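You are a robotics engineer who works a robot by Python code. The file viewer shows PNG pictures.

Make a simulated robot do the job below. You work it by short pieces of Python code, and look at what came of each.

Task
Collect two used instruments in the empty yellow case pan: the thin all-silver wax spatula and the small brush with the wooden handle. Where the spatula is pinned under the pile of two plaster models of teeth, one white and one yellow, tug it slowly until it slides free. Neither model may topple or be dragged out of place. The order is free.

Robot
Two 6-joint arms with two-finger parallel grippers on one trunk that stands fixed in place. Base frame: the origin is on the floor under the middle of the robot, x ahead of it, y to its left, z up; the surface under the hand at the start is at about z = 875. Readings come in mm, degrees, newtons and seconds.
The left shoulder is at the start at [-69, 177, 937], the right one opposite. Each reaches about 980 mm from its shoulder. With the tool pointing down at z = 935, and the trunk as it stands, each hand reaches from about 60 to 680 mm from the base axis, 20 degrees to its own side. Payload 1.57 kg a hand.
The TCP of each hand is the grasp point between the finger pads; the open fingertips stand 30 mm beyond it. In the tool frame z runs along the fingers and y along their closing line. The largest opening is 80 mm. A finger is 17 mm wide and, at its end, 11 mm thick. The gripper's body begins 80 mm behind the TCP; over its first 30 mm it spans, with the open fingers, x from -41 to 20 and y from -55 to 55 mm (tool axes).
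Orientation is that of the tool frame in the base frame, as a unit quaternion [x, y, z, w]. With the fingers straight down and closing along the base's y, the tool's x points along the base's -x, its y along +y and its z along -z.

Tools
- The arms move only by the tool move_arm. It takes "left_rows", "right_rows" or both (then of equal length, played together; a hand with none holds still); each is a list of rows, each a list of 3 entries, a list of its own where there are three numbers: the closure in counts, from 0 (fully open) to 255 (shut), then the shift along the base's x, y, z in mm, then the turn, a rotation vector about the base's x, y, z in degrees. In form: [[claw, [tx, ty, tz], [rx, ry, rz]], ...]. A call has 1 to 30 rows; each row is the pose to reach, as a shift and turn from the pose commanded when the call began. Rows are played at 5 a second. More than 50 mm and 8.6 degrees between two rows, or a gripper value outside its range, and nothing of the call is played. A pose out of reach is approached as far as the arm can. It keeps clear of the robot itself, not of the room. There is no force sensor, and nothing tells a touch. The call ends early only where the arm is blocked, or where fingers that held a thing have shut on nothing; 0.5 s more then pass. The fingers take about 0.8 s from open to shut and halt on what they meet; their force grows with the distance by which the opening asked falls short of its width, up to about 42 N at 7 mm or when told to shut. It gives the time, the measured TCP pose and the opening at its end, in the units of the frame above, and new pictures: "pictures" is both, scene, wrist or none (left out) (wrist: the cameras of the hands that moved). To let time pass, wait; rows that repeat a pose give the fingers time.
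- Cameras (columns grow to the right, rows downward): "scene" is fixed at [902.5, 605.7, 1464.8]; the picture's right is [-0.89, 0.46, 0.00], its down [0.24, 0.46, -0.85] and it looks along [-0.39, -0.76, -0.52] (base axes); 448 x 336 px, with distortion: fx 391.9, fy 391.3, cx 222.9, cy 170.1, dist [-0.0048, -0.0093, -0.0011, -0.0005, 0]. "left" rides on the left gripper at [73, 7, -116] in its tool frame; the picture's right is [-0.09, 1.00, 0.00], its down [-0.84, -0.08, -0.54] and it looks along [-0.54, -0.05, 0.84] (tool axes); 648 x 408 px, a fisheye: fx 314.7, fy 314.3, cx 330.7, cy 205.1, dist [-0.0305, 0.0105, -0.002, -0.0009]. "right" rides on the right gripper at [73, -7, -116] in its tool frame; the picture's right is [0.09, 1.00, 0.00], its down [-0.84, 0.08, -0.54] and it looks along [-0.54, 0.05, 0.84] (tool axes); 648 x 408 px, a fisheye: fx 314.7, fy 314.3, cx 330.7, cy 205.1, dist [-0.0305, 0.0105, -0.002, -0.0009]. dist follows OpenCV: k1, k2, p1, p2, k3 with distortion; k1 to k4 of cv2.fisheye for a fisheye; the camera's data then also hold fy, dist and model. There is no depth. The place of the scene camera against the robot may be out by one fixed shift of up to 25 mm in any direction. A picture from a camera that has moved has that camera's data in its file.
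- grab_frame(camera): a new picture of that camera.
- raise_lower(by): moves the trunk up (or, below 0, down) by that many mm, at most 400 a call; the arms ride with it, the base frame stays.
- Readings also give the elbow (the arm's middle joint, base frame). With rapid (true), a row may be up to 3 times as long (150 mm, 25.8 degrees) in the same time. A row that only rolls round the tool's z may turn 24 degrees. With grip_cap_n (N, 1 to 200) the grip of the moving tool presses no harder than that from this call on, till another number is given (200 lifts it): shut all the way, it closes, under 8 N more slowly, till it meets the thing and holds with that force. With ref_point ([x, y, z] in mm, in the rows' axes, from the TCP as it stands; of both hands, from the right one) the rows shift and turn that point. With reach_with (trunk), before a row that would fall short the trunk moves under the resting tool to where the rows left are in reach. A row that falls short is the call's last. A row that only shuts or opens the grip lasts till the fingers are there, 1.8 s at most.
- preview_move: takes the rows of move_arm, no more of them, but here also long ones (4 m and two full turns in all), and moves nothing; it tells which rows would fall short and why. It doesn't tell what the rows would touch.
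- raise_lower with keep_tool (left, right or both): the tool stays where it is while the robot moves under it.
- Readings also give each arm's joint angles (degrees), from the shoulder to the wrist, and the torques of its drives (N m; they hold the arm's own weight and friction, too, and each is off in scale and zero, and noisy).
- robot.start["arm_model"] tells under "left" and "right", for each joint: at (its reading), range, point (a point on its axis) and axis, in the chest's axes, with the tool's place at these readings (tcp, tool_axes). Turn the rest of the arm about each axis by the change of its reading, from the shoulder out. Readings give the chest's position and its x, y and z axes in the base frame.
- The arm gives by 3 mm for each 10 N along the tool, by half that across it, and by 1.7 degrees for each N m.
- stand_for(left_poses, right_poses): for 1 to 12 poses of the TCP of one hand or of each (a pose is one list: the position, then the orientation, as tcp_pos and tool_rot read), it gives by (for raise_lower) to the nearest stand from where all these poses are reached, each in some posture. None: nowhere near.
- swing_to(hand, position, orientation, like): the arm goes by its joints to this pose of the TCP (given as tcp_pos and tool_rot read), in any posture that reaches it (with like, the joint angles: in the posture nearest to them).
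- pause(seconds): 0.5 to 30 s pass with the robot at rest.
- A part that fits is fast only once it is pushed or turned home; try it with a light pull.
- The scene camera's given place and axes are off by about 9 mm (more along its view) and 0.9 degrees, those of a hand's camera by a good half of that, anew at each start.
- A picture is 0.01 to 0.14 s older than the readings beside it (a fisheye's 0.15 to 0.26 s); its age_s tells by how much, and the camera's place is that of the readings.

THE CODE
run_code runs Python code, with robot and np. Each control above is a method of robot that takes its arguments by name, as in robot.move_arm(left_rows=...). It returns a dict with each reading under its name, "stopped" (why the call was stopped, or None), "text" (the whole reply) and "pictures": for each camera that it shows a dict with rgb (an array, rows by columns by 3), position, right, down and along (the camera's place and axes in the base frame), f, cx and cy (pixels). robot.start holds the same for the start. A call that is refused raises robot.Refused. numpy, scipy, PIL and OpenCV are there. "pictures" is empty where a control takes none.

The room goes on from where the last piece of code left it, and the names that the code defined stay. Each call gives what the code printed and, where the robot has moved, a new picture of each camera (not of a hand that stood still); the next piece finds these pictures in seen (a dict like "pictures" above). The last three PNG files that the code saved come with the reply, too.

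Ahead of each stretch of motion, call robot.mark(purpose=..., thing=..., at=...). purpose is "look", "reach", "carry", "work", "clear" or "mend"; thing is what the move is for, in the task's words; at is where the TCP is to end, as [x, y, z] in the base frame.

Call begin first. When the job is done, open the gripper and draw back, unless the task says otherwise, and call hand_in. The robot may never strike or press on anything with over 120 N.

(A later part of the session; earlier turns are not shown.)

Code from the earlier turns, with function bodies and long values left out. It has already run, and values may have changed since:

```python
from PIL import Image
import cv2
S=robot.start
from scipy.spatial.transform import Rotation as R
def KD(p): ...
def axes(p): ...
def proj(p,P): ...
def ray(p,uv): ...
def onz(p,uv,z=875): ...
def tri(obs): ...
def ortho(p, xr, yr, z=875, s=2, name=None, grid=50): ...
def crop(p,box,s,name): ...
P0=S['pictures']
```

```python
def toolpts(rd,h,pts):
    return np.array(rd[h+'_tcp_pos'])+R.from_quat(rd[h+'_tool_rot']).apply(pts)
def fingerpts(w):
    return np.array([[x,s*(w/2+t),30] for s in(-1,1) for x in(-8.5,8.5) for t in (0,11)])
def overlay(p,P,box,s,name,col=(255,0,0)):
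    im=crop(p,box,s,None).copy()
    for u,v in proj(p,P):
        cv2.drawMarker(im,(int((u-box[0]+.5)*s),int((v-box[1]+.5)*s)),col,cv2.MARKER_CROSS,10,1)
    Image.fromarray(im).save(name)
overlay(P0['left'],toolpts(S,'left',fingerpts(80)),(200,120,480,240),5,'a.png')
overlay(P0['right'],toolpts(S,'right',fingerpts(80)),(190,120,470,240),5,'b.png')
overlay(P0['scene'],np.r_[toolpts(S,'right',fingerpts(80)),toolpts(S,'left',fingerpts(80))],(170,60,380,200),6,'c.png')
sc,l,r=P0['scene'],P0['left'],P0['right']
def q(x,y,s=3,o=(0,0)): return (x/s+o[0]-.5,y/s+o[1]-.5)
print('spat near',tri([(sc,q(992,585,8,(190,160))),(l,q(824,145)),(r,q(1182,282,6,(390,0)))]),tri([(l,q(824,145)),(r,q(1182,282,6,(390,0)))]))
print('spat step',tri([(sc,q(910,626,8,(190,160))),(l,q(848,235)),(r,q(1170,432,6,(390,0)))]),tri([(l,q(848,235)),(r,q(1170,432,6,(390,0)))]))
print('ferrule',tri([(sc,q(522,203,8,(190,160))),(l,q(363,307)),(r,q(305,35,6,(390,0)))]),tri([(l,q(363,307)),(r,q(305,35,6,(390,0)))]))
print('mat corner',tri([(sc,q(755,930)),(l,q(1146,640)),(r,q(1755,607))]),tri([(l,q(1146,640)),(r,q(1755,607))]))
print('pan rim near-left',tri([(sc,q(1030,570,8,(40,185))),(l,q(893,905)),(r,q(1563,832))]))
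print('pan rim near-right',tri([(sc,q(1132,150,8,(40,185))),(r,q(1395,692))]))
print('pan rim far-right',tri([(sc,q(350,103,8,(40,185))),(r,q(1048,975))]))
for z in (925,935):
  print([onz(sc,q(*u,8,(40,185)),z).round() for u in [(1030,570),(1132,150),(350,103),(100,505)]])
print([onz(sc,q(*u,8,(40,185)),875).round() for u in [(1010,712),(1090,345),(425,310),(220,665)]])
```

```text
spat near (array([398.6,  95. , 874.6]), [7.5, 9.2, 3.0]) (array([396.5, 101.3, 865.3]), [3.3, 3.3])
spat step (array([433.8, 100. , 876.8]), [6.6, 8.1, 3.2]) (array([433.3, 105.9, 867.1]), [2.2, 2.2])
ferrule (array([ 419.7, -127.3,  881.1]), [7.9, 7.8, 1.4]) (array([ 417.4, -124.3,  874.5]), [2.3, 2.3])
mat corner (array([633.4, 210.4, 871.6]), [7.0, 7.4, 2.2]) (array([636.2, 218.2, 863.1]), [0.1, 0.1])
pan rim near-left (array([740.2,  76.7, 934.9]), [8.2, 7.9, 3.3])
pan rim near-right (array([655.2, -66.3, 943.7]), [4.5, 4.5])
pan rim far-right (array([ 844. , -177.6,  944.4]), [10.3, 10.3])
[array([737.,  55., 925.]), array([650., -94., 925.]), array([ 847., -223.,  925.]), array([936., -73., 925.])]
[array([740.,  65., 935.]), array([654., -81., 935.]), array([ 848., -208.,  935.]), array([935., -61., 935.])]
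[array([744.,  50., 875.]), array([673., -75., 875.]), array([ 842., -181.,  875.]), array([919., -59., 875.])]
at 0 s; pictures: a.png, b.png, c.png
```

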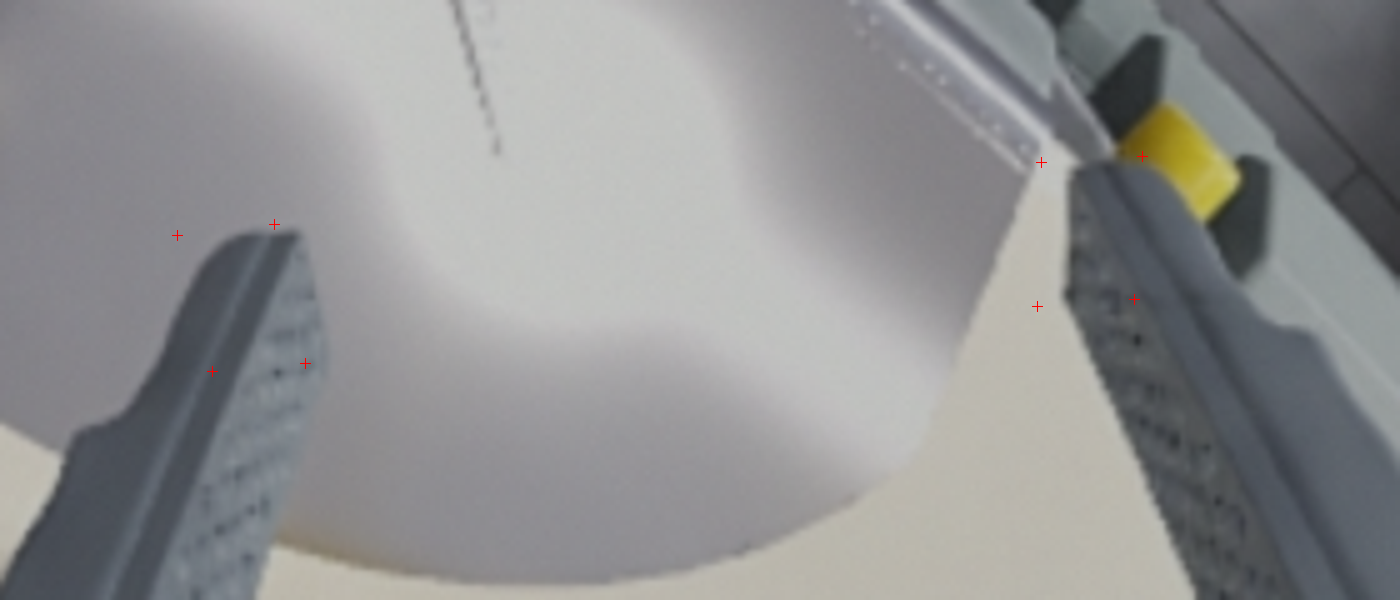

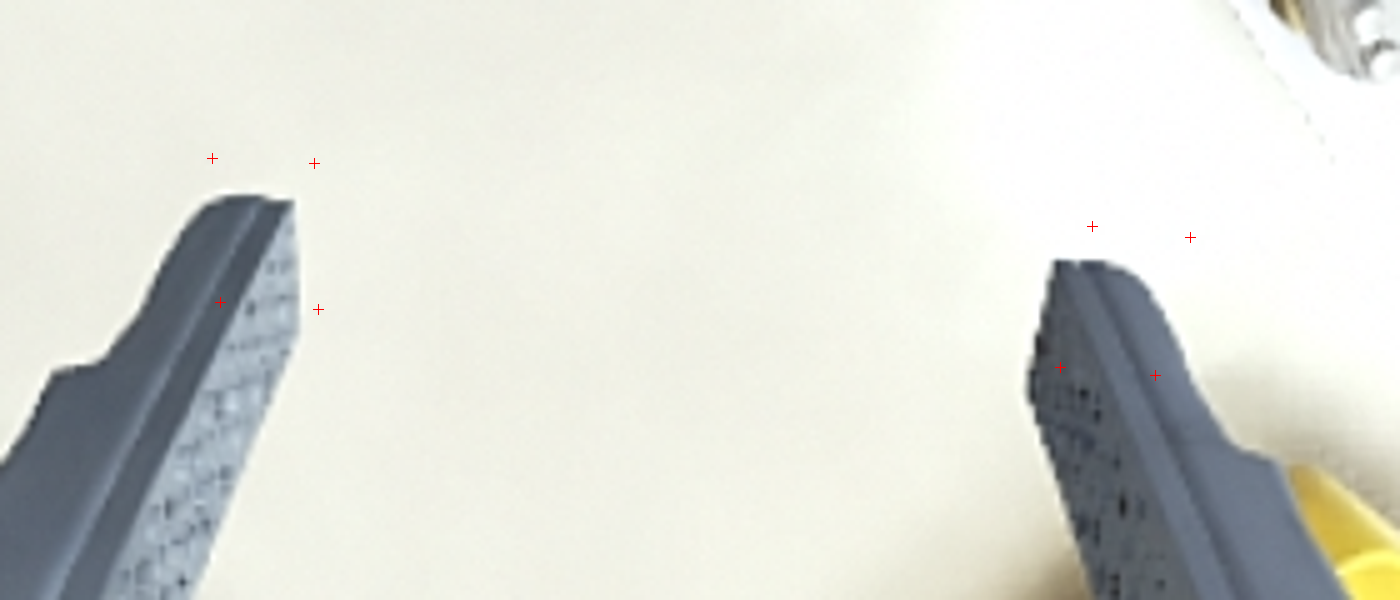

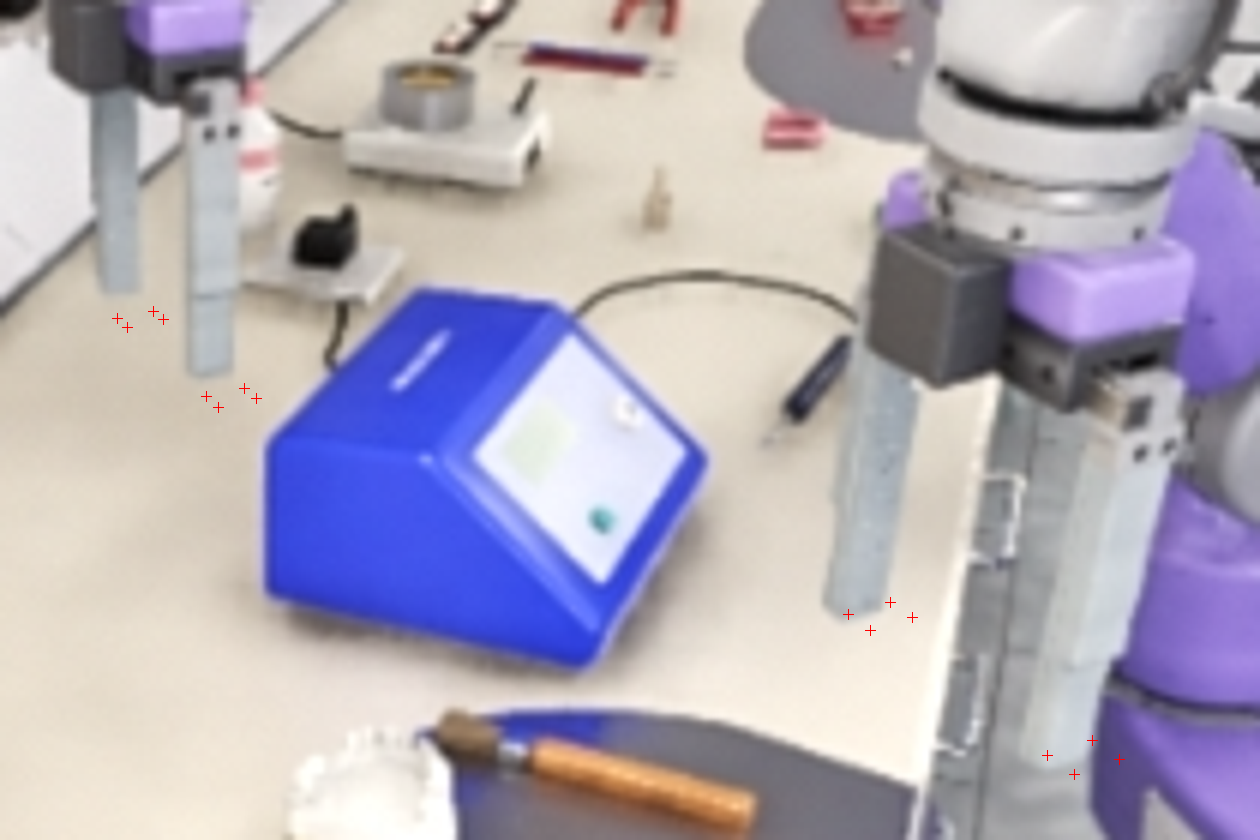

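```python
R0=R.from_quat([0,1,0,0])
def ori(yaw,tilt=0):
    # yaw of the heading about z, tilt: fingertips lean ahead along heading
    return R.from_euler('z',yaw,degrees=True)*R.from_euler('y',-tilt,degrees=True)*R0
print(ori(0,30).apply([0,0,1]))
for h,pos in (('left',[800,-35,912]),('right',[775,-85,912]),('left',[775,-85,912])):
  for tilt in (0,10,20,30,40):
    ps=[pos+list(ori(-33,tilt).as_quat()),[pos[0],pos[1],1000]+list(ori(-33,tilt).as_quat())]
    try:
        o=robot.stand_for(**{h+'_poses':[[float(a) for a in p] for p in ps]})
        print(h,pos,tilt,o['text'])
    except Exception as e: print(h,tilt,e)
```

```text
[ 0.5        0.        -0.8660254]
left [800, -35, 912] 0 by: None
left [800, -35, 912] 10 by: None
left [800, -35, 912] 20 by: None
left [800, -35, 912] 30 by: None
left [800, -35, 912] 40 by: None
right [775, -85, 912] 0 by: None
right [775, -85, 912] 10 by: None
right [775, -85, 912] 20 by: None
right [775, -85, 912] 30 by: None
right [775, -85, 912] 40 by: 100.0
left [775, -85, 912] 0 by: None
left [775, -85, 912] 10 by: None
left [775, -85, 912] 20 by: None
left [775, -85, 912] 30 by: None
left [775, -85, 912] 40 by: 100.0
at 0 s; pictures: scene
```

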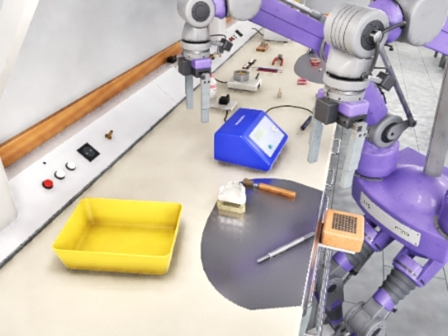

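```python
for h,tip,yaw in (('left',[778,-20],-18),('left',[755,-65],-25),('right',[755,-65],-5)):
  for tilt in (20,25,30,35,40):
    Rr=ori(yaw,tilt); pos=np.array(tip+[882])-Rr.apply([0,0,30])
    ps=[list(pos)+list(Rr.as_quat()),list(pos+[0,0,85])+list(Rr.as_quat())]
    o=robot.stand_for(**{h+'_poses':[[float(a) for a in p] for p in ps]})
    print(h,pos.round(),tilt,o['text'])
crop(l,(130,150,290,390),6,'a.png')
crop(l,(400,140,560,380),6,'b.png')
```

```text
left [768. -17. 910.] 20 by: None
left [766. -16. 909.] 25 by: None
left [764. -15. 908.] 30 by: 100.0
left [762. -15. 907.] 35 by: 100.0
left [760. -14. 905.] 40 by: 100.0
left [746. -61. 910.] 20 by: None
left [744. -60. 909.] 25 by: None
left [741. -59. 908.] 30 by: 100.0
left [739. -58. 907.] 35 by: 100.0
left [738. -57. 905.] 40 by: 100.0
right [745. -64. 910.] 20 by: None
right [742. -64. 909.] 25 by: 100.0
right [740. -64. 908.] 30 by: 100.0
right [738. -64. 907.] 35 by: 100.0
right [736. -63. 905.] 40 by: 100.0
at 0 s; pictures: scene, a.png, b.png
```

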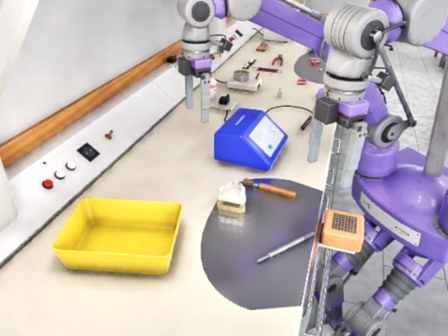

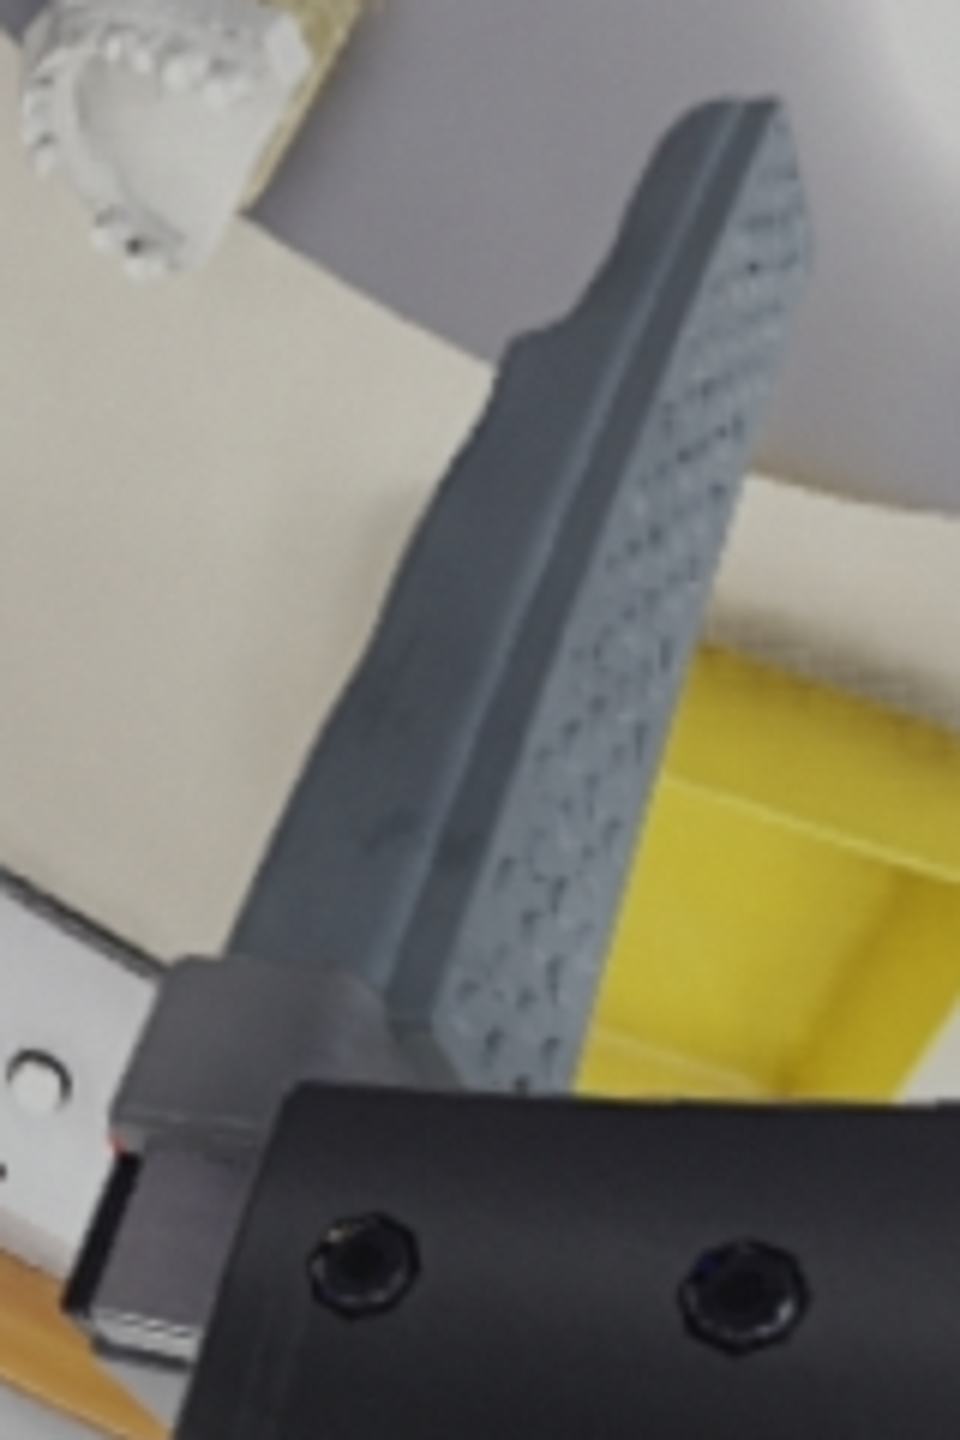

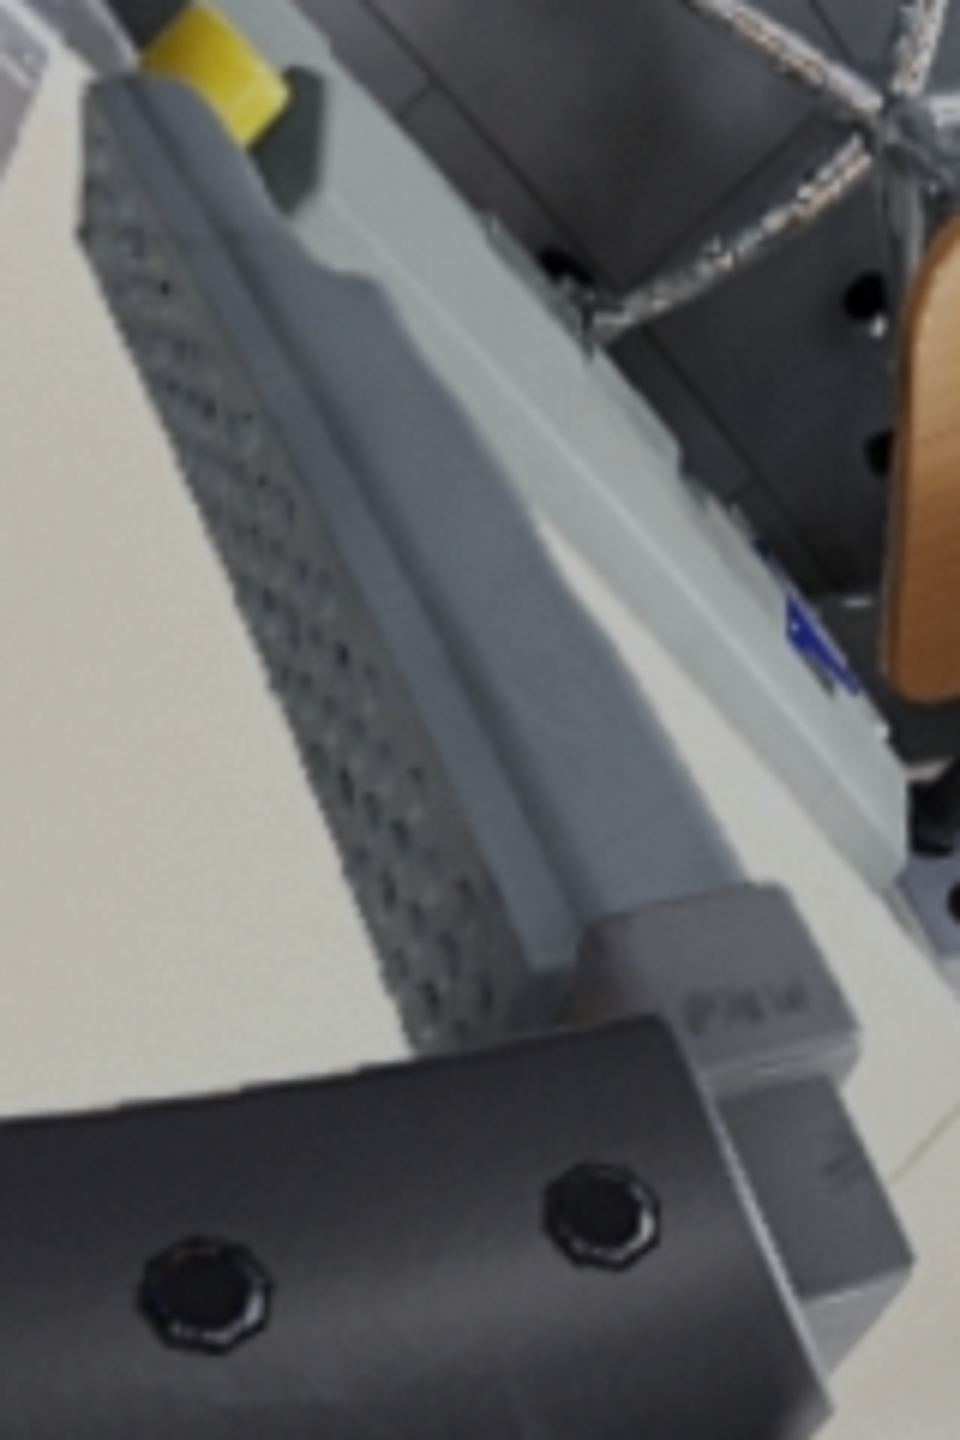

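```python
cur=np.array(S['left_tcp_pos']);curR=R.from_quat(S['left_tool_rot'])
def row(c,pos,Rr,cur,curR): return [int(c),[float(a) for a in np.array(pos)-cur],[float(a) for a in (Rr*curR.inv()).as_rotvec(degrees=True)]]
for tilt in (30,35,40):
    Rr=ori(-18,tilt); pos=np.array([778,-20,882])-Rr.apply([0,0,30])
    o=robot.preview_move(left_rows=[row(0,pos+[0,0,85],Rr,cur,curR),row(0,pos,Rr,cur,curR)])
    print(tilt,o['text'])
crop(r,(110,145,270,385),6,'a.png')
crop(r,(380,150,540,390),6,'b.png')
crop(l,(90,0,330,170),6,'c.png')
```

```text
30 left hand would fall short: row 1, 2 (row 1: the arm is stretched; short by 92.0 mm and 8.0 degrees; the last pose is in reach with the trunk moved by 100.0 mm; with reach_with the robot looks for a place from which the rows are in reach)
35 left hand would fall short: row 1, 2 (row 1: the arm is stretched; short by 44.0 mm and 4.0 degrees; another posture of the arm reaches the last pose; with reach_with the robot looks for a place from which the rows are in reach)
40 every row is in reach
at 0 s; pictures: scene, a.png, b.png, c.png
```

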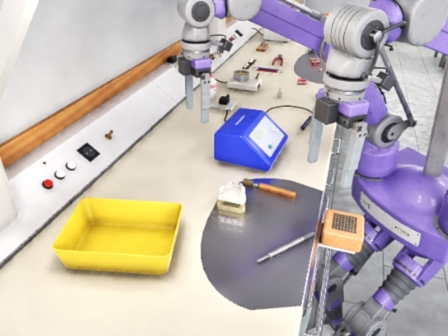

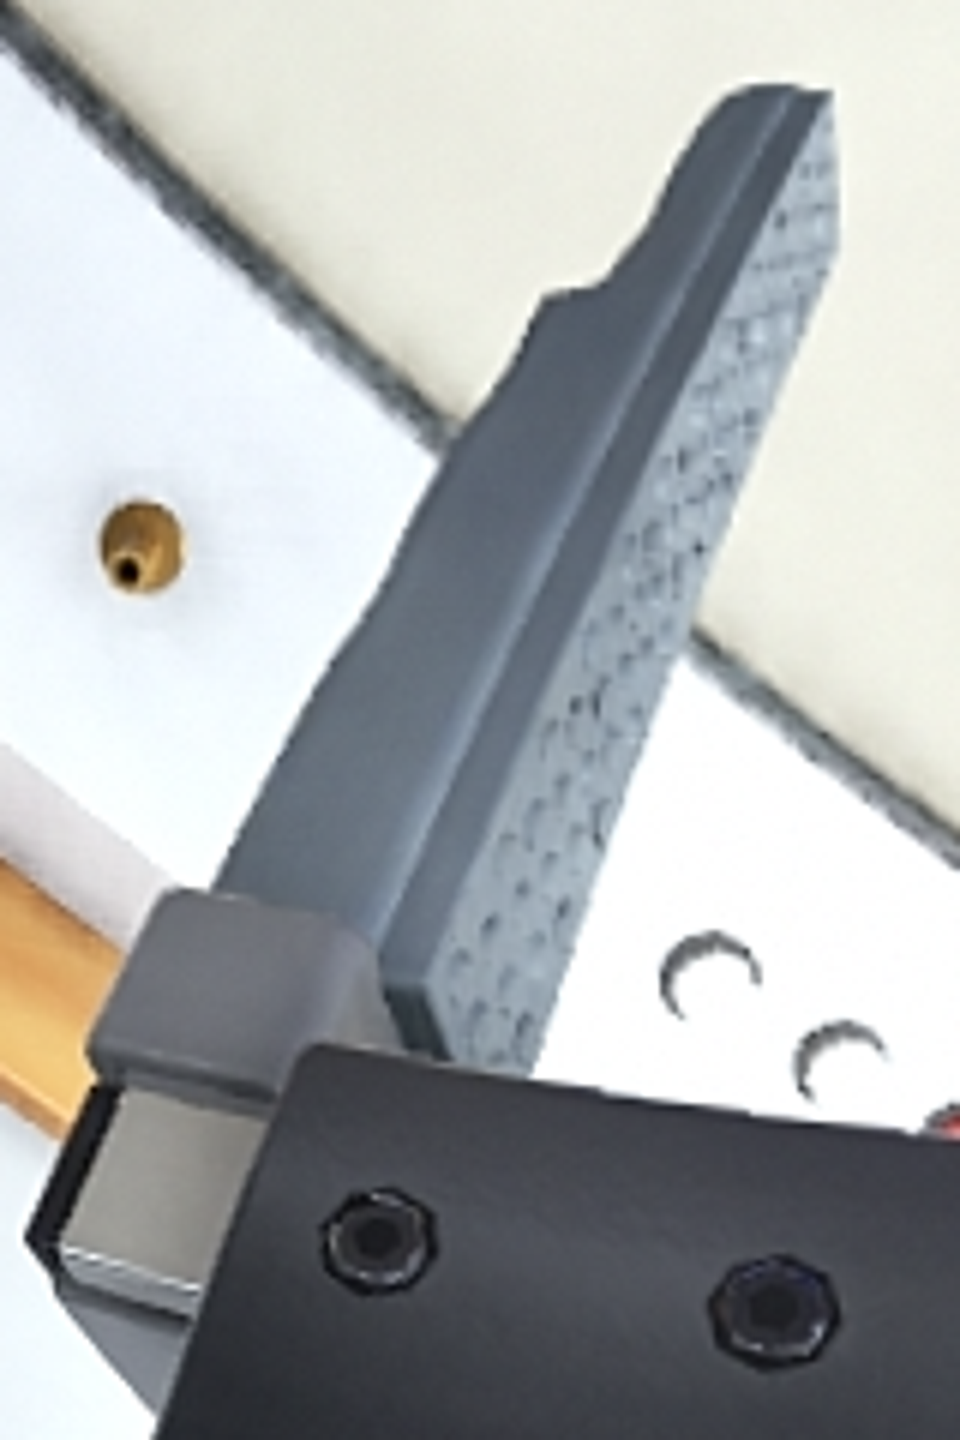

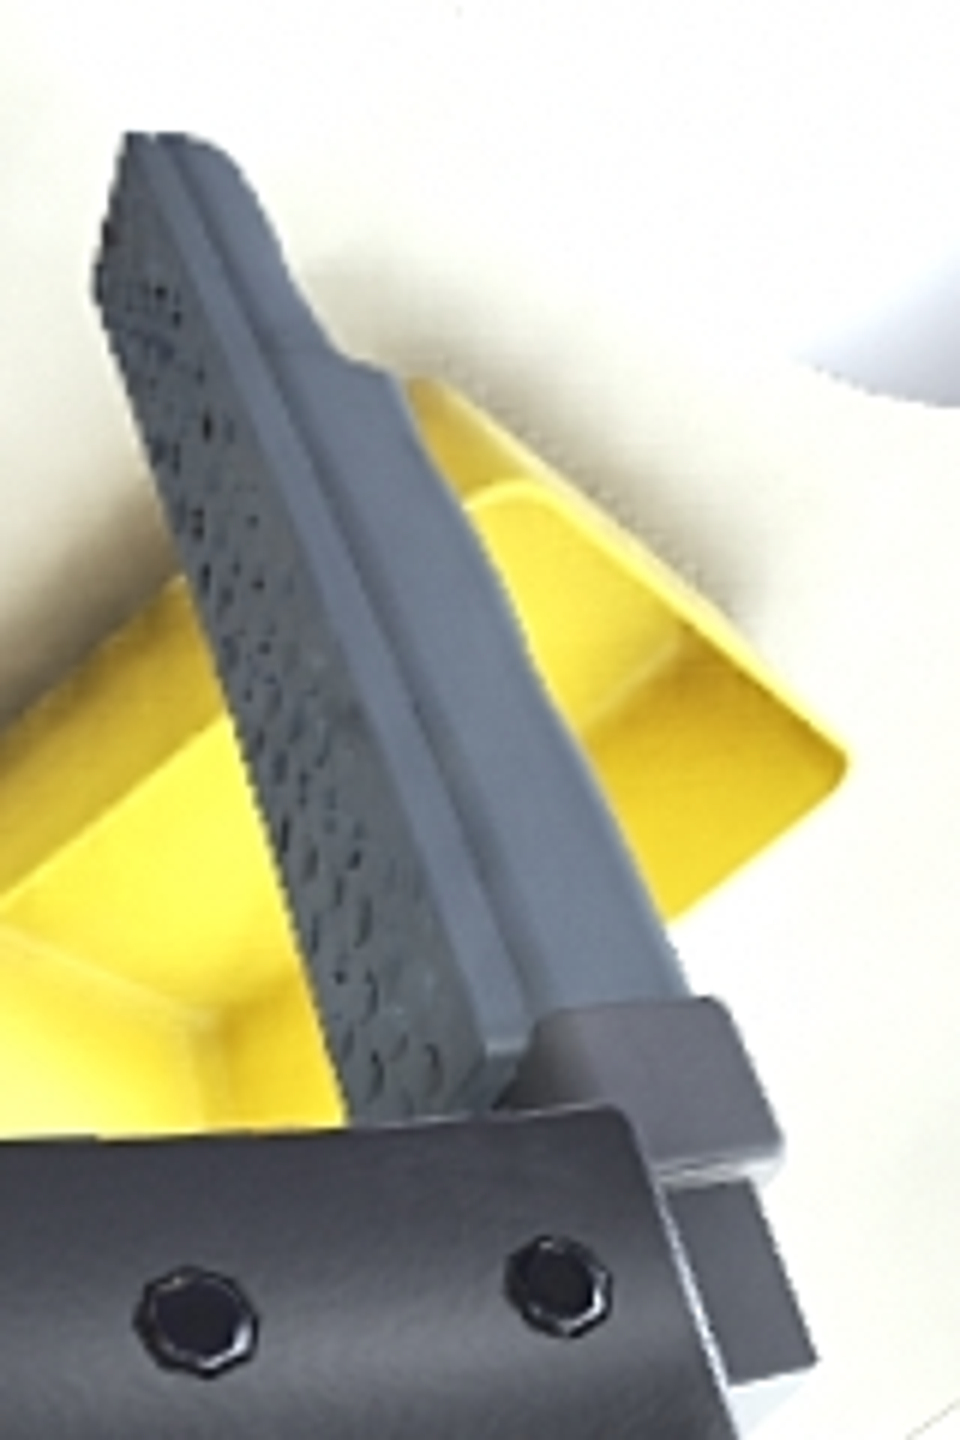

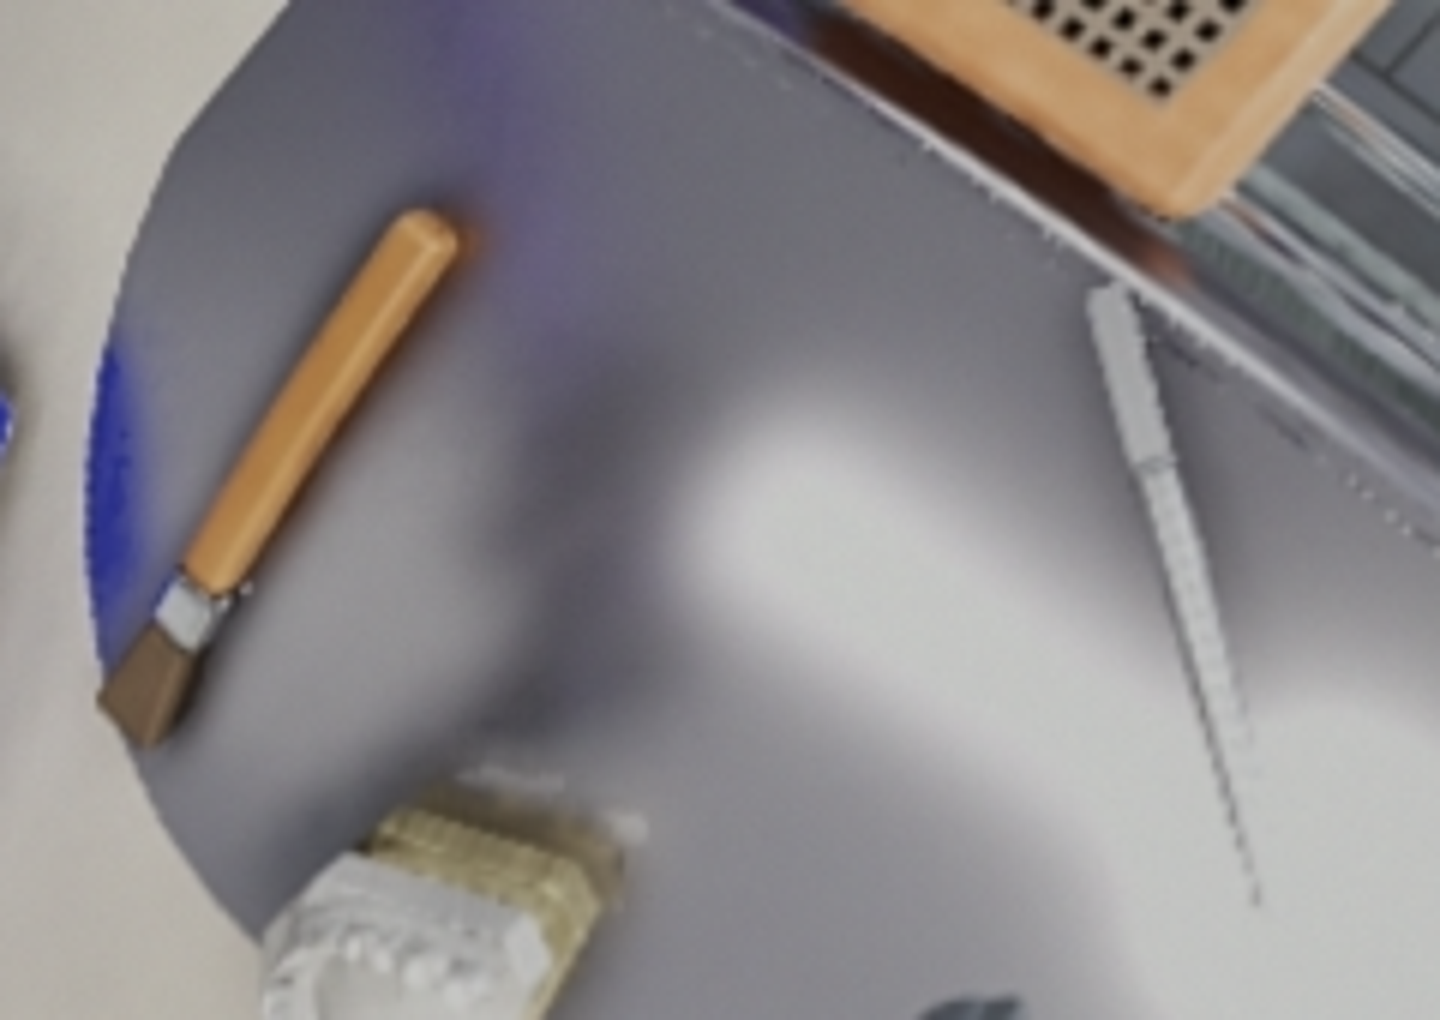

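```python
from scipy.optimize import least_squares
def corr(p,c):
    A=axes(p); o=dict(p)
    U,_,Vt=np.linalg.svd(A);A=U@Vt
    o['position']=p['position']+c[:3]@A
    B=R.from_rotvec(c[3:],degrees=True).as_matrix()@A
    o['right'],o['down'],o['along']=B
    return o
V={'s0':('scene',sc,S),'l0':('left',l,S),'r0':('right',r,S)}
la,lb,ra,rb=(130,150),(400,140),(110,145),(380,150)
# tool-frame features: (view, hand, name, sign, uv)
TO=[('l0','left','tipA',-1,q(779,97,6,la)),('l0','left','tipA',1,q(89,84,6,lb)),
('l0','left','tipB',-1,q(815,245,6,la)),('l0','left','tipB',1,q(78,236,6,lb)),
('l0','left','root',-1,q(432,1025,6,la)),('l0','left','root',1,q(531,968,6,lb)),
('l0','left','s1',-1,q(363,1264,6,la)),('l0','left','s1',1,q(602,1216,6,lb)),
('l0','left','s2',-1,q(743,1295,6,la)),('l0','left','s2',1,q(205,1294,6,lb)),
('r0','right','tipA',-1,q(833,90,6,ra)),('r0','right','tipA',1,q(126,132,6,rb)),
('r0','right','tipB',-1,q(840,245,6,ra)),('r0','right','tipB',1,q(90,283,6,rb)),
('r0','right','root',-1,q(426,985,6,ra)),('r0','right','root',1,q(485,1047,6,rb)),
('r0','right','s1',-1,q(379,1240,6,ra)),('r0','right','s1',1,q(559,1285,6,rb)),
('r0','right','s2',-1,q(774,1311,6,ra)),('r0','right','s2',1,q(197,1320,6,rb)),
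('s0','right','tipC',-1,q(119,291,6,(170,60))),('s0','right','tipC',1,q(210,372,6,(170,60))),
('s0','left','tipC',-1,q(853,610,6,(170,60))),('s0','left','tipC',1,q(1060,760,6,(170,60)))]
T0={'tipA':([8,40,30],[.6,.4,.5]),'tipB':([-8,40,30],[.6,.4,.5]),'root':([8.5,40,-70],[1,.4,20]),'s1':([20,35,-90],[5,20,20]),'s2':([20,20,-90],[5,20,20]),'tipC':([0,45,30],[.1,.1,.1])}
lc=(90,0);rc=(390,0);sa=(190,160);sb=(40,185)
WO={'spN':[('s0',q(992,585,8,sa)),('l0',q(1108,290,6,lc)),('r0',q(1182,282,6,rc))],
'spS':[('s0',q(910,626,8,sa)),('l0',q(1155,463,6,lc)),('r0',q(1170,432,6,rc))],
'spS2':[('s0',q(635,762,8,sa)),('r0',q(1098,830,6,rc))],
'spF':[('s0',q(540,808,8,sa)),('r0',q(1060,945,6,rc))],
'fer':[('s0',q(522,200,8,sa)),('l0',q(186,612,6,lc)),('r0',q(305,35,6,rc))],
'br1':[('l0',q(97,700,6,lc)),('r0',q(102,72,6,rc))],
'br2':[('l0',q(143,742,6,lc)),('r0',q(163,160,6,rc))],
'brE':[('l0',q(432,222,6,lc)),('s0',q(846,275,8,sa))],
'matC':[('s0',q(755,930)),('l0',q(1146,640)),('r0',q(1755,607))],
'panA':[('s0',q(1030,570,8,sb)),('l0',q(893,905)),('r0',q(1563,832))],
'panB':[('s0',q(1132,150,8,sb)),('r0',q(520,485,6,rb))],
'panC':[('s0',q(350,103,8,sb)),('r0',q(1048,975))],
'hole':[('l0',q(1160,88,6,lc)),('r0',q(1291,165,6,rc))],
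'bt1':[('s0',q(213,496)),('l0',q(359,962)),('r0',q(686,926))],
'bt2':[('s0',q(181,522)),('l0',q(409,992)),('r0',q(751,970))],
'teal':[('s0',q(812,439)),('l0',q(134,194))],
'noz':[('s0',q(334,394)),('l0',q(161,839)),('r0',q(394,720))],
}
CN=['scene','left','right']
def BA(verbose=True):
    wn=list(WO);tn=list(T0)
    x0=np.r_[np.zeros(18),np.ravel([T0[k][0] for k in tn]),np.ravel([tri([(V[v][1],uv) for v,uv in WO[k]])[0] for k in wn])]
    def un(x):
        return {c:x[6*i:6*i+6] for i,c in enumerate(CN)},dict(zip(tn,x[18:18+3*len(tn)].reshape(-1,3))),dict(zip(wn,x[18+3*len(tn):].reshape(-1,3)))
    def f(x,lab=False):
        C,T,W=un(x);cam={v:corr(V[v][1],C[V[v][0]]) for v in V};res=[];L=[]
        for v,h,n,s,uv in TO:
            res.append((proj(cam[v],toolpts(V[v][2],h,T[n]*[1,s,1]))[0]-uv)/(0.4 if n not in('tipB','tipC') else 0.8));L.append((v,n,s))
        for k in wn:
            for v,uv in WO[k]: res.append((proj(cam[v],W[k])[0]-uv)/0.7);L.append((v,k))
        for k in tn: res.append((T[k]-T0[k][0])/T0[k][1]);L.append(k)
        res.append(C['scene']/[14,14,16,.6,.6,.6]);L.append('s')
        for c in CN[1:]: res.append(C[c]/[3,3,4,.35,.35,.35]);L.append(c)
        if lab: return list(zip(L,res))
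        return np.concatenate(res)
    o=least_squares(f,x0,loss='soft_l1',f_scale=1.5)
    C,T,W=un(o.x);sd=un(np.sqrt(np.diag(np.linalg.inv(o.jac.T@o.jac))))
    if verbose:
        for D,E in zip((C,T,W),sd):
            for k in D: print(k,D[k].round(1),E[k].round(1))
        print('big',[(a,b.round(1)) for a,b in f(o.x,True) if abs(b).max()>2])
    return C,T,W
C,T,W=BA()
```

```text
scene [-2.4 -4.9  6.5  0.9 -0.8  1.4] [4.4 4.2 3.2 0.3 0.3 0.2]
left [-3.7 -0.7 -1.   0.3 -0.2 -0.1] [0.2 0.7 1.  0.2 0.1 0.1]
right [ 1.4 -2.1 -5.3 -0.1 -0.6 -0.1] [0.2 0.8 1.  0.2 0.1 0.1]
tipA [ 7.9 40.5 29.8] [0.4 0.3 0.5]
tipB [-7.7 40.2 30. ] [0.5 0.3 0.5]
root [  8.2  40.  -68.4] [0.7 0.3 1. ]
s1 [ 19.1  32.8 -87.9] [1.4 0.7 1.2]
s2 [ 18.9  18.  -87.8] [1.5 0.4 1.2]
tipC [-0. 45. 30.] [0.1 0.1 0.1]
spN [393.5 100.1 878. ] [1.2 0.7 1.6]
spS [428.4 104.9 880. ] [1.2 0.8 1.6]
spS2 [525.5 116.9 881.2] [1.4 1.4 1.6]
spF [556.1 119.2 879.9] [1.4 1.4 1.6]
fer [ 414.4 -121.   881.8] [1.2 0.7 1.5]
br1 [ 428.8 -155.9  882.3] [1.2 0.7 1.7]
br2 [ 442.4 -143.7  883.9] [1.3 0.7 1.8]
brE [348.4 -32.3 886.6] [1.4 2.3 3.6]
matC [627.3 215.  876.3] [1.6 1.1 1.8]
panA [734.1  82.3 937.1] [1.5 1.  1.7]
panB [650.8 -52.9 940. ] [1.4 1.2 1.7]
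panC [ 838.7 -167.   937.1] [2.3 1.3 2.4]
hole [355.9 116.5 891.6] [1.2 0.7 1.8]
bt1 [ 840.7 -349.4  922.3] [2.2 1.6 2.4]
bt2 [ 871.9 -317.7  922.9] [2.3 1.5 2.4]
teal [ 321.  -199.8  936.4] [1.7 4.8 3.9]
noz [ 705.4 -467.1  940. ] [2.1 2.6 2.5]
big [('s', array([-0.2, -0.4,  0.4,  1.4, -1.4,  2.3]))]
at 0 s; pictures: none, as the robot has not moved
```

```python
from scipy.interpolate import PchipInterpolator
TILT=33
def tcp_for(low,yaw,tilt=TILT):
    # low: place of the fingertips' lowest edge (tool x=+8,z=30)
    return np.array(low,float)-ori(yaw,tilt).apply([8,0,30])
def cnt(w): return int(round(255*(1-w/80)))
def path(way,cur,curR,step=40,rstep=6.5,n=None):
    # way: list of (x,y,z,yaw,tilt,claw), the first is the present pose
    way=np.array(way,float)
    d=np.maximum(np.linalg.norm(np.diff(way[:,:3],axis=0),axis=1)/step,np.linalg.norm(np.diff(way[:,3:5],axis=0),axis=1)/rstep)
    s=np.r_[0,np.cumsum(d)];f=PchipInterpolator(s,way,axis=0)
    n=n or int(np.ceil(s[-1]))+2
    v=np.minimum(1,np.minimum(np.arange(1,n+1),np.arange(n,0,-1))/2.6);t=np.cumsum(v)/v.sum()*s[-1]
    return [row(round(w[5]),w[:3],ori(w[3],w[4]),cur,curR) for w in f(t)]
pre=tcp_for([474,110.5,877+55],6.7)
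robot.mark(purpose='reach',thing='wax spatula',at=[float(a) for a in tcp_for([474,110.5,877],6.7)])
o=robot.raise_lower(by=100,keep_tool='left');print(o['text'])
cur=np.array(o['left_tcp_pos']);curR=R.from_quat(o['left_tool_rot'])
rows=path([[*cur,0,0,0],[*pre,6.7,TILT,cnt(34)]],cur,curR,step=30)
pv=robot.preview_move(left_rows=rows+[row(0,tcp_for([785,-18,965],-25),ori(-25,TILT),cur,curR),row(0,tcp_for([785,-18,879],-25),ori(-25,TILT),cur,curR)])
print(len(rows),pv['text'])
```

```text
clock: 2.2
left_tcp_pos: [447.5, 160.7, 1119.7]
left_tool_rot: [0.0, 1.0, 0.0, 0.001]
left_gripper_width: 80.0
left_joint angles: [-1.9, 5.4, 0.0, 91.1, -0.2, 85.4, 2.0]
left_joint torques: [0.25, -14.65, 1.46, -10.76, -0.24, -0.16, -0.25]
left_elbow: [37.0, 176.0, 1380.7]
right_tcp_pos: [532.5, -228.6, 1191.1]
right_tool_rot: [-0.001, 1.0, 0.0, 0.002]
right_gripper_width: 80.2
right_joint angles: [5.6, 21.7, 0.0, 72.8, 0.5, 85.3, -5.7]
right_joint torques: [2.5, -23.4, 0.69, -13.26, -0.11, 0.02, -0.62]
right_elbow: [126.2, -188.4, 1348.4]
trunk travel left (down, up): [-321.0, 7.0]
chest position: [-55.8, -0.3, 1044.3]
chest axes: [[0.9968, 0.0, -0.0803], [0.0, 1.0, 0.0001], [0.0803, -0.0001, 0.9968]]
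8 every row is in reach
at 2 s; pictures: scene, right
```

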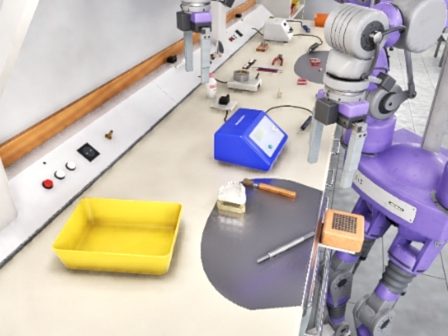

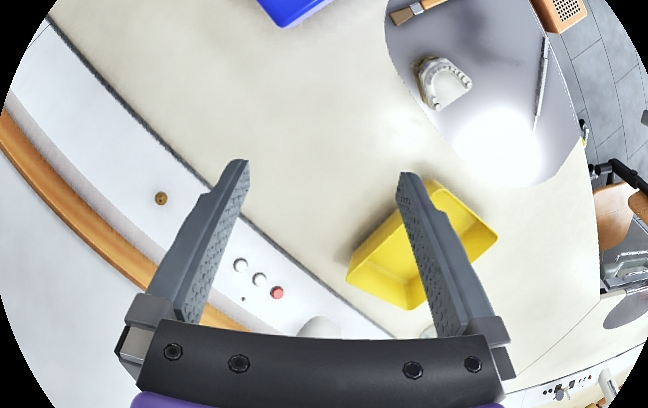

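```python
O1=o; r1=seen['right']
for t in (22,25,28,30):
    pv=robot.preview_move(left_rows=[row(0,tcp_for([790,-20,965],-25,t),ori(-25,t),cur,curR),row(0,tcp_for([790,-20,879],-25,t),ori(-25,t),cur,curR),row(0,tcp_for([765,-60,965],-28,t),ori(-28,t),cur,curR)])
    print(t,pv['text'])
```

```text
22 left hand would fall short: row 1, 2 (row 1: the arm is stretched; short by 29.0 mm and 2.0 degrees; no clear posture reaches the last pose from here; it does with the tool turned by [-7.0, -13.0, 0.0] degrees about the base axes; with reach_with the robot looks for a place from which the rows are in reach)
25 left hand would fall short: row 1 (row 1: the arm is stretched; short by 7.0 mm and 0.0 degrees; another posture of the arm reaches the last pose; with reach_with the robot looks for a place from which the rows are in reach)
28 every row is in reach
30 every row is in reach
at 2 s; pictures: scene
```

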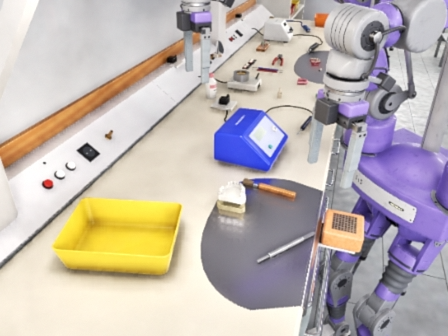

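```python
TILT=30
def tcp_for(low,yaw,tilt=TILT): return np.array(low,float)-ori(yaw,tilt).apply([8,0,30])
pre=tcp_for([468,110,877+45],6.7)
robot.mark(purpose='reach',thing='wax spatula',at=[float(a) for a in pre])
rows=path([[*cur,0,0,0],[*pre,6.7,TILT,cnt(34)]],cur,curR,step=30)
O2=robot.move_arm(left_rows=rows,pictures='both');print(pre,O2['text'])
cmd=pre.copy();cmdR=ori(6.7,TILT)
l2=O2['pictures']['left']
overlay(corr(l2,C['left']),[W[k] for k in W],(0,0,648,408),3,'a.png')
```

```text
[459.98332836 109.05825752 951.98076211] clock: 4.3
left_tcp_pos: [461.1, 109.6, 952.2]
left_tool_rot: [-0.057, 0.965, 0.016, 0.255]
left_gripper_width: 34.0
left_joint angles: [-12.2, 6.5, 0.0, 131.3, -12.1, 57.6, 22.7]
left_joint torques: [0.53, -14.01, 1.38, -9.18, -0.26, -0.52, -0.29]
left_elbow: [40.1, 169.1, 1378.4]
right_tcp_pos: [535.1, -227.8, 1192.6]
right_tool_rot: [-0.001, 1.0, 0.0, 0.002]
right_gripper_width: 80.2
right_joint angles: [5.6, 21.7, 0.0, 72.6, 0.5, 85.2, -5.7]
right_joint torques: [2.5, -23.95, 0.98, -13.33, -0.07, 0.1, -0.62]
right_elbow: [126.2, -188.4, 1348.4]
left joints allow a turn about the tool's z of: [190.0, -150.0]
trunk travel left (down, up): [-321.0, 7.0]
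chest position: [-54.2, -0.4, 1043.1]
chest axes: [[0.9967, 0.0, -0.0809], [0.0, 1.0, 0.0], [0.0809, 0.0, 0.9967]]
at 4 s; pictures: scene, left, a.png
```

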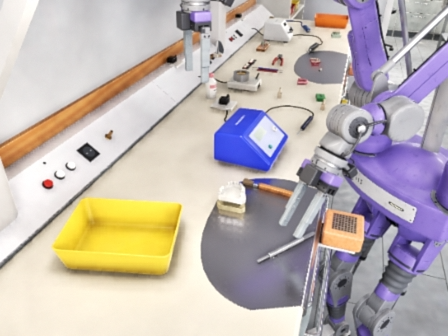

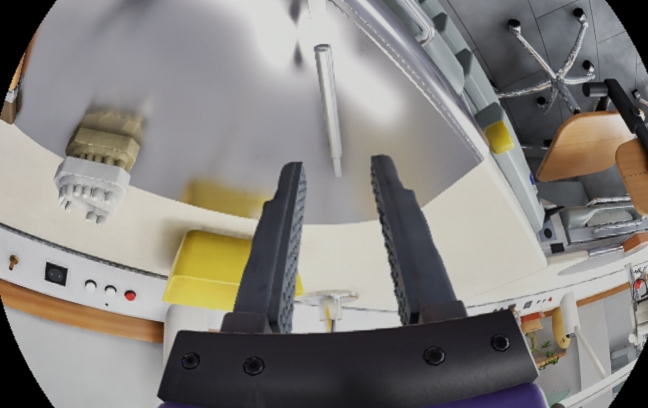

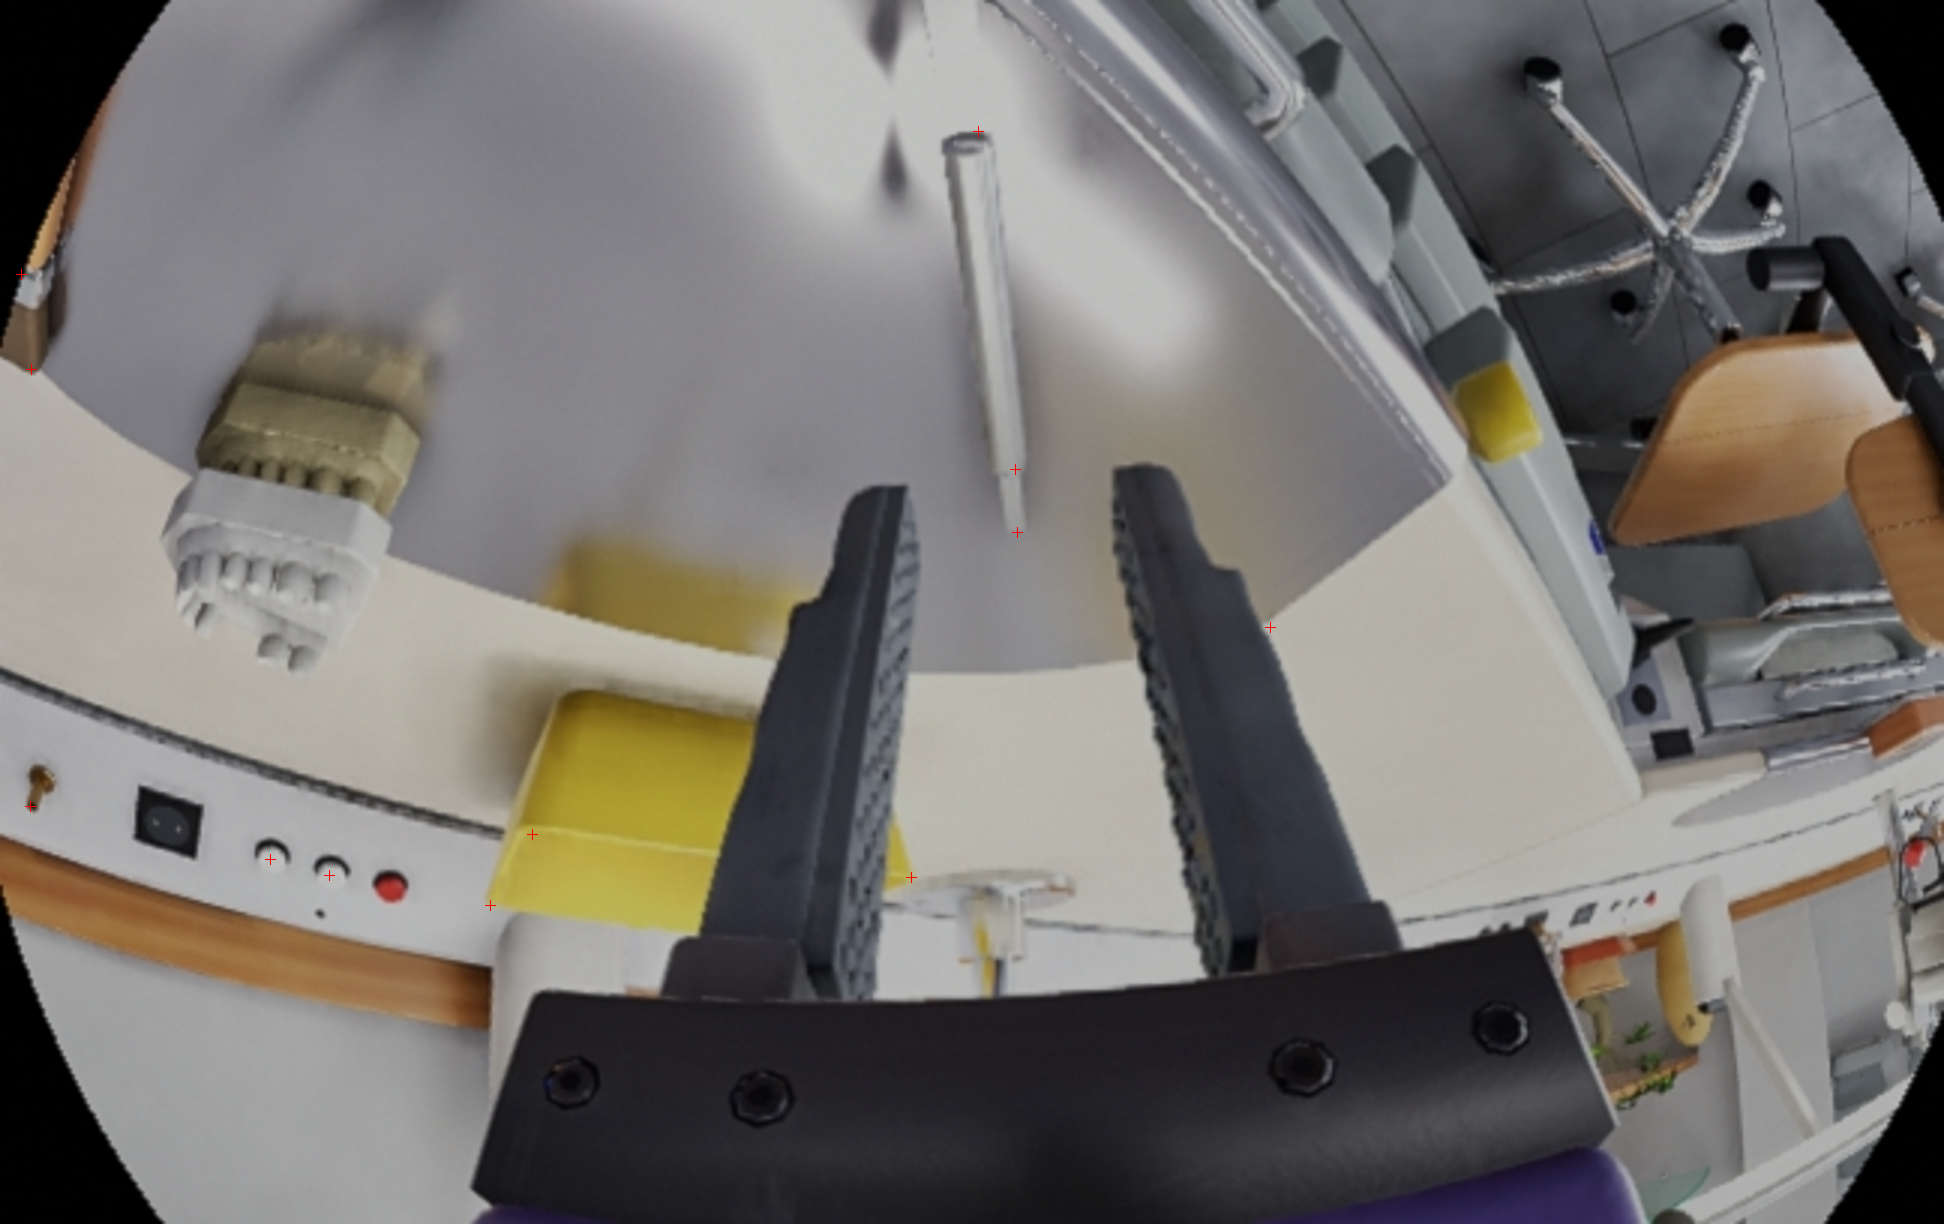

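```python
G=robot.grab_frame(camera='left');print(G['text'][:300])
l2=G['pictures']['left'];print(l2['position'],O2['pictures']['left']['position'])
crop(l2,(270,0,410,190),7,'a.png')
a=ortho(corr(l2,C['left']),(380,700),(-180,270),z=875.5,s=2)
b=ortho(corr(l,C['left']),(380,700),(-180,270),z=875.5,s=2)
c=ortho(corr(r1,C['right']),(380,700),(-180,270),z=875.5,s=2)
d=ortho(corr(sc,C['scene']),(380,700),(-180,270),z=875.5,s=2)
Image.fromarray(np.vstack([np.hstack([a,b]),np.hstack([c,d])])).save('b.png')
crop(r1,(330,0,600,320),4,'c.png')
```

```text
taken
[ 340.2  100.5 1017.9] [ 340.2  100.5 1017.9]
at 4 s; pictures: a.png, b.png, c.png
```

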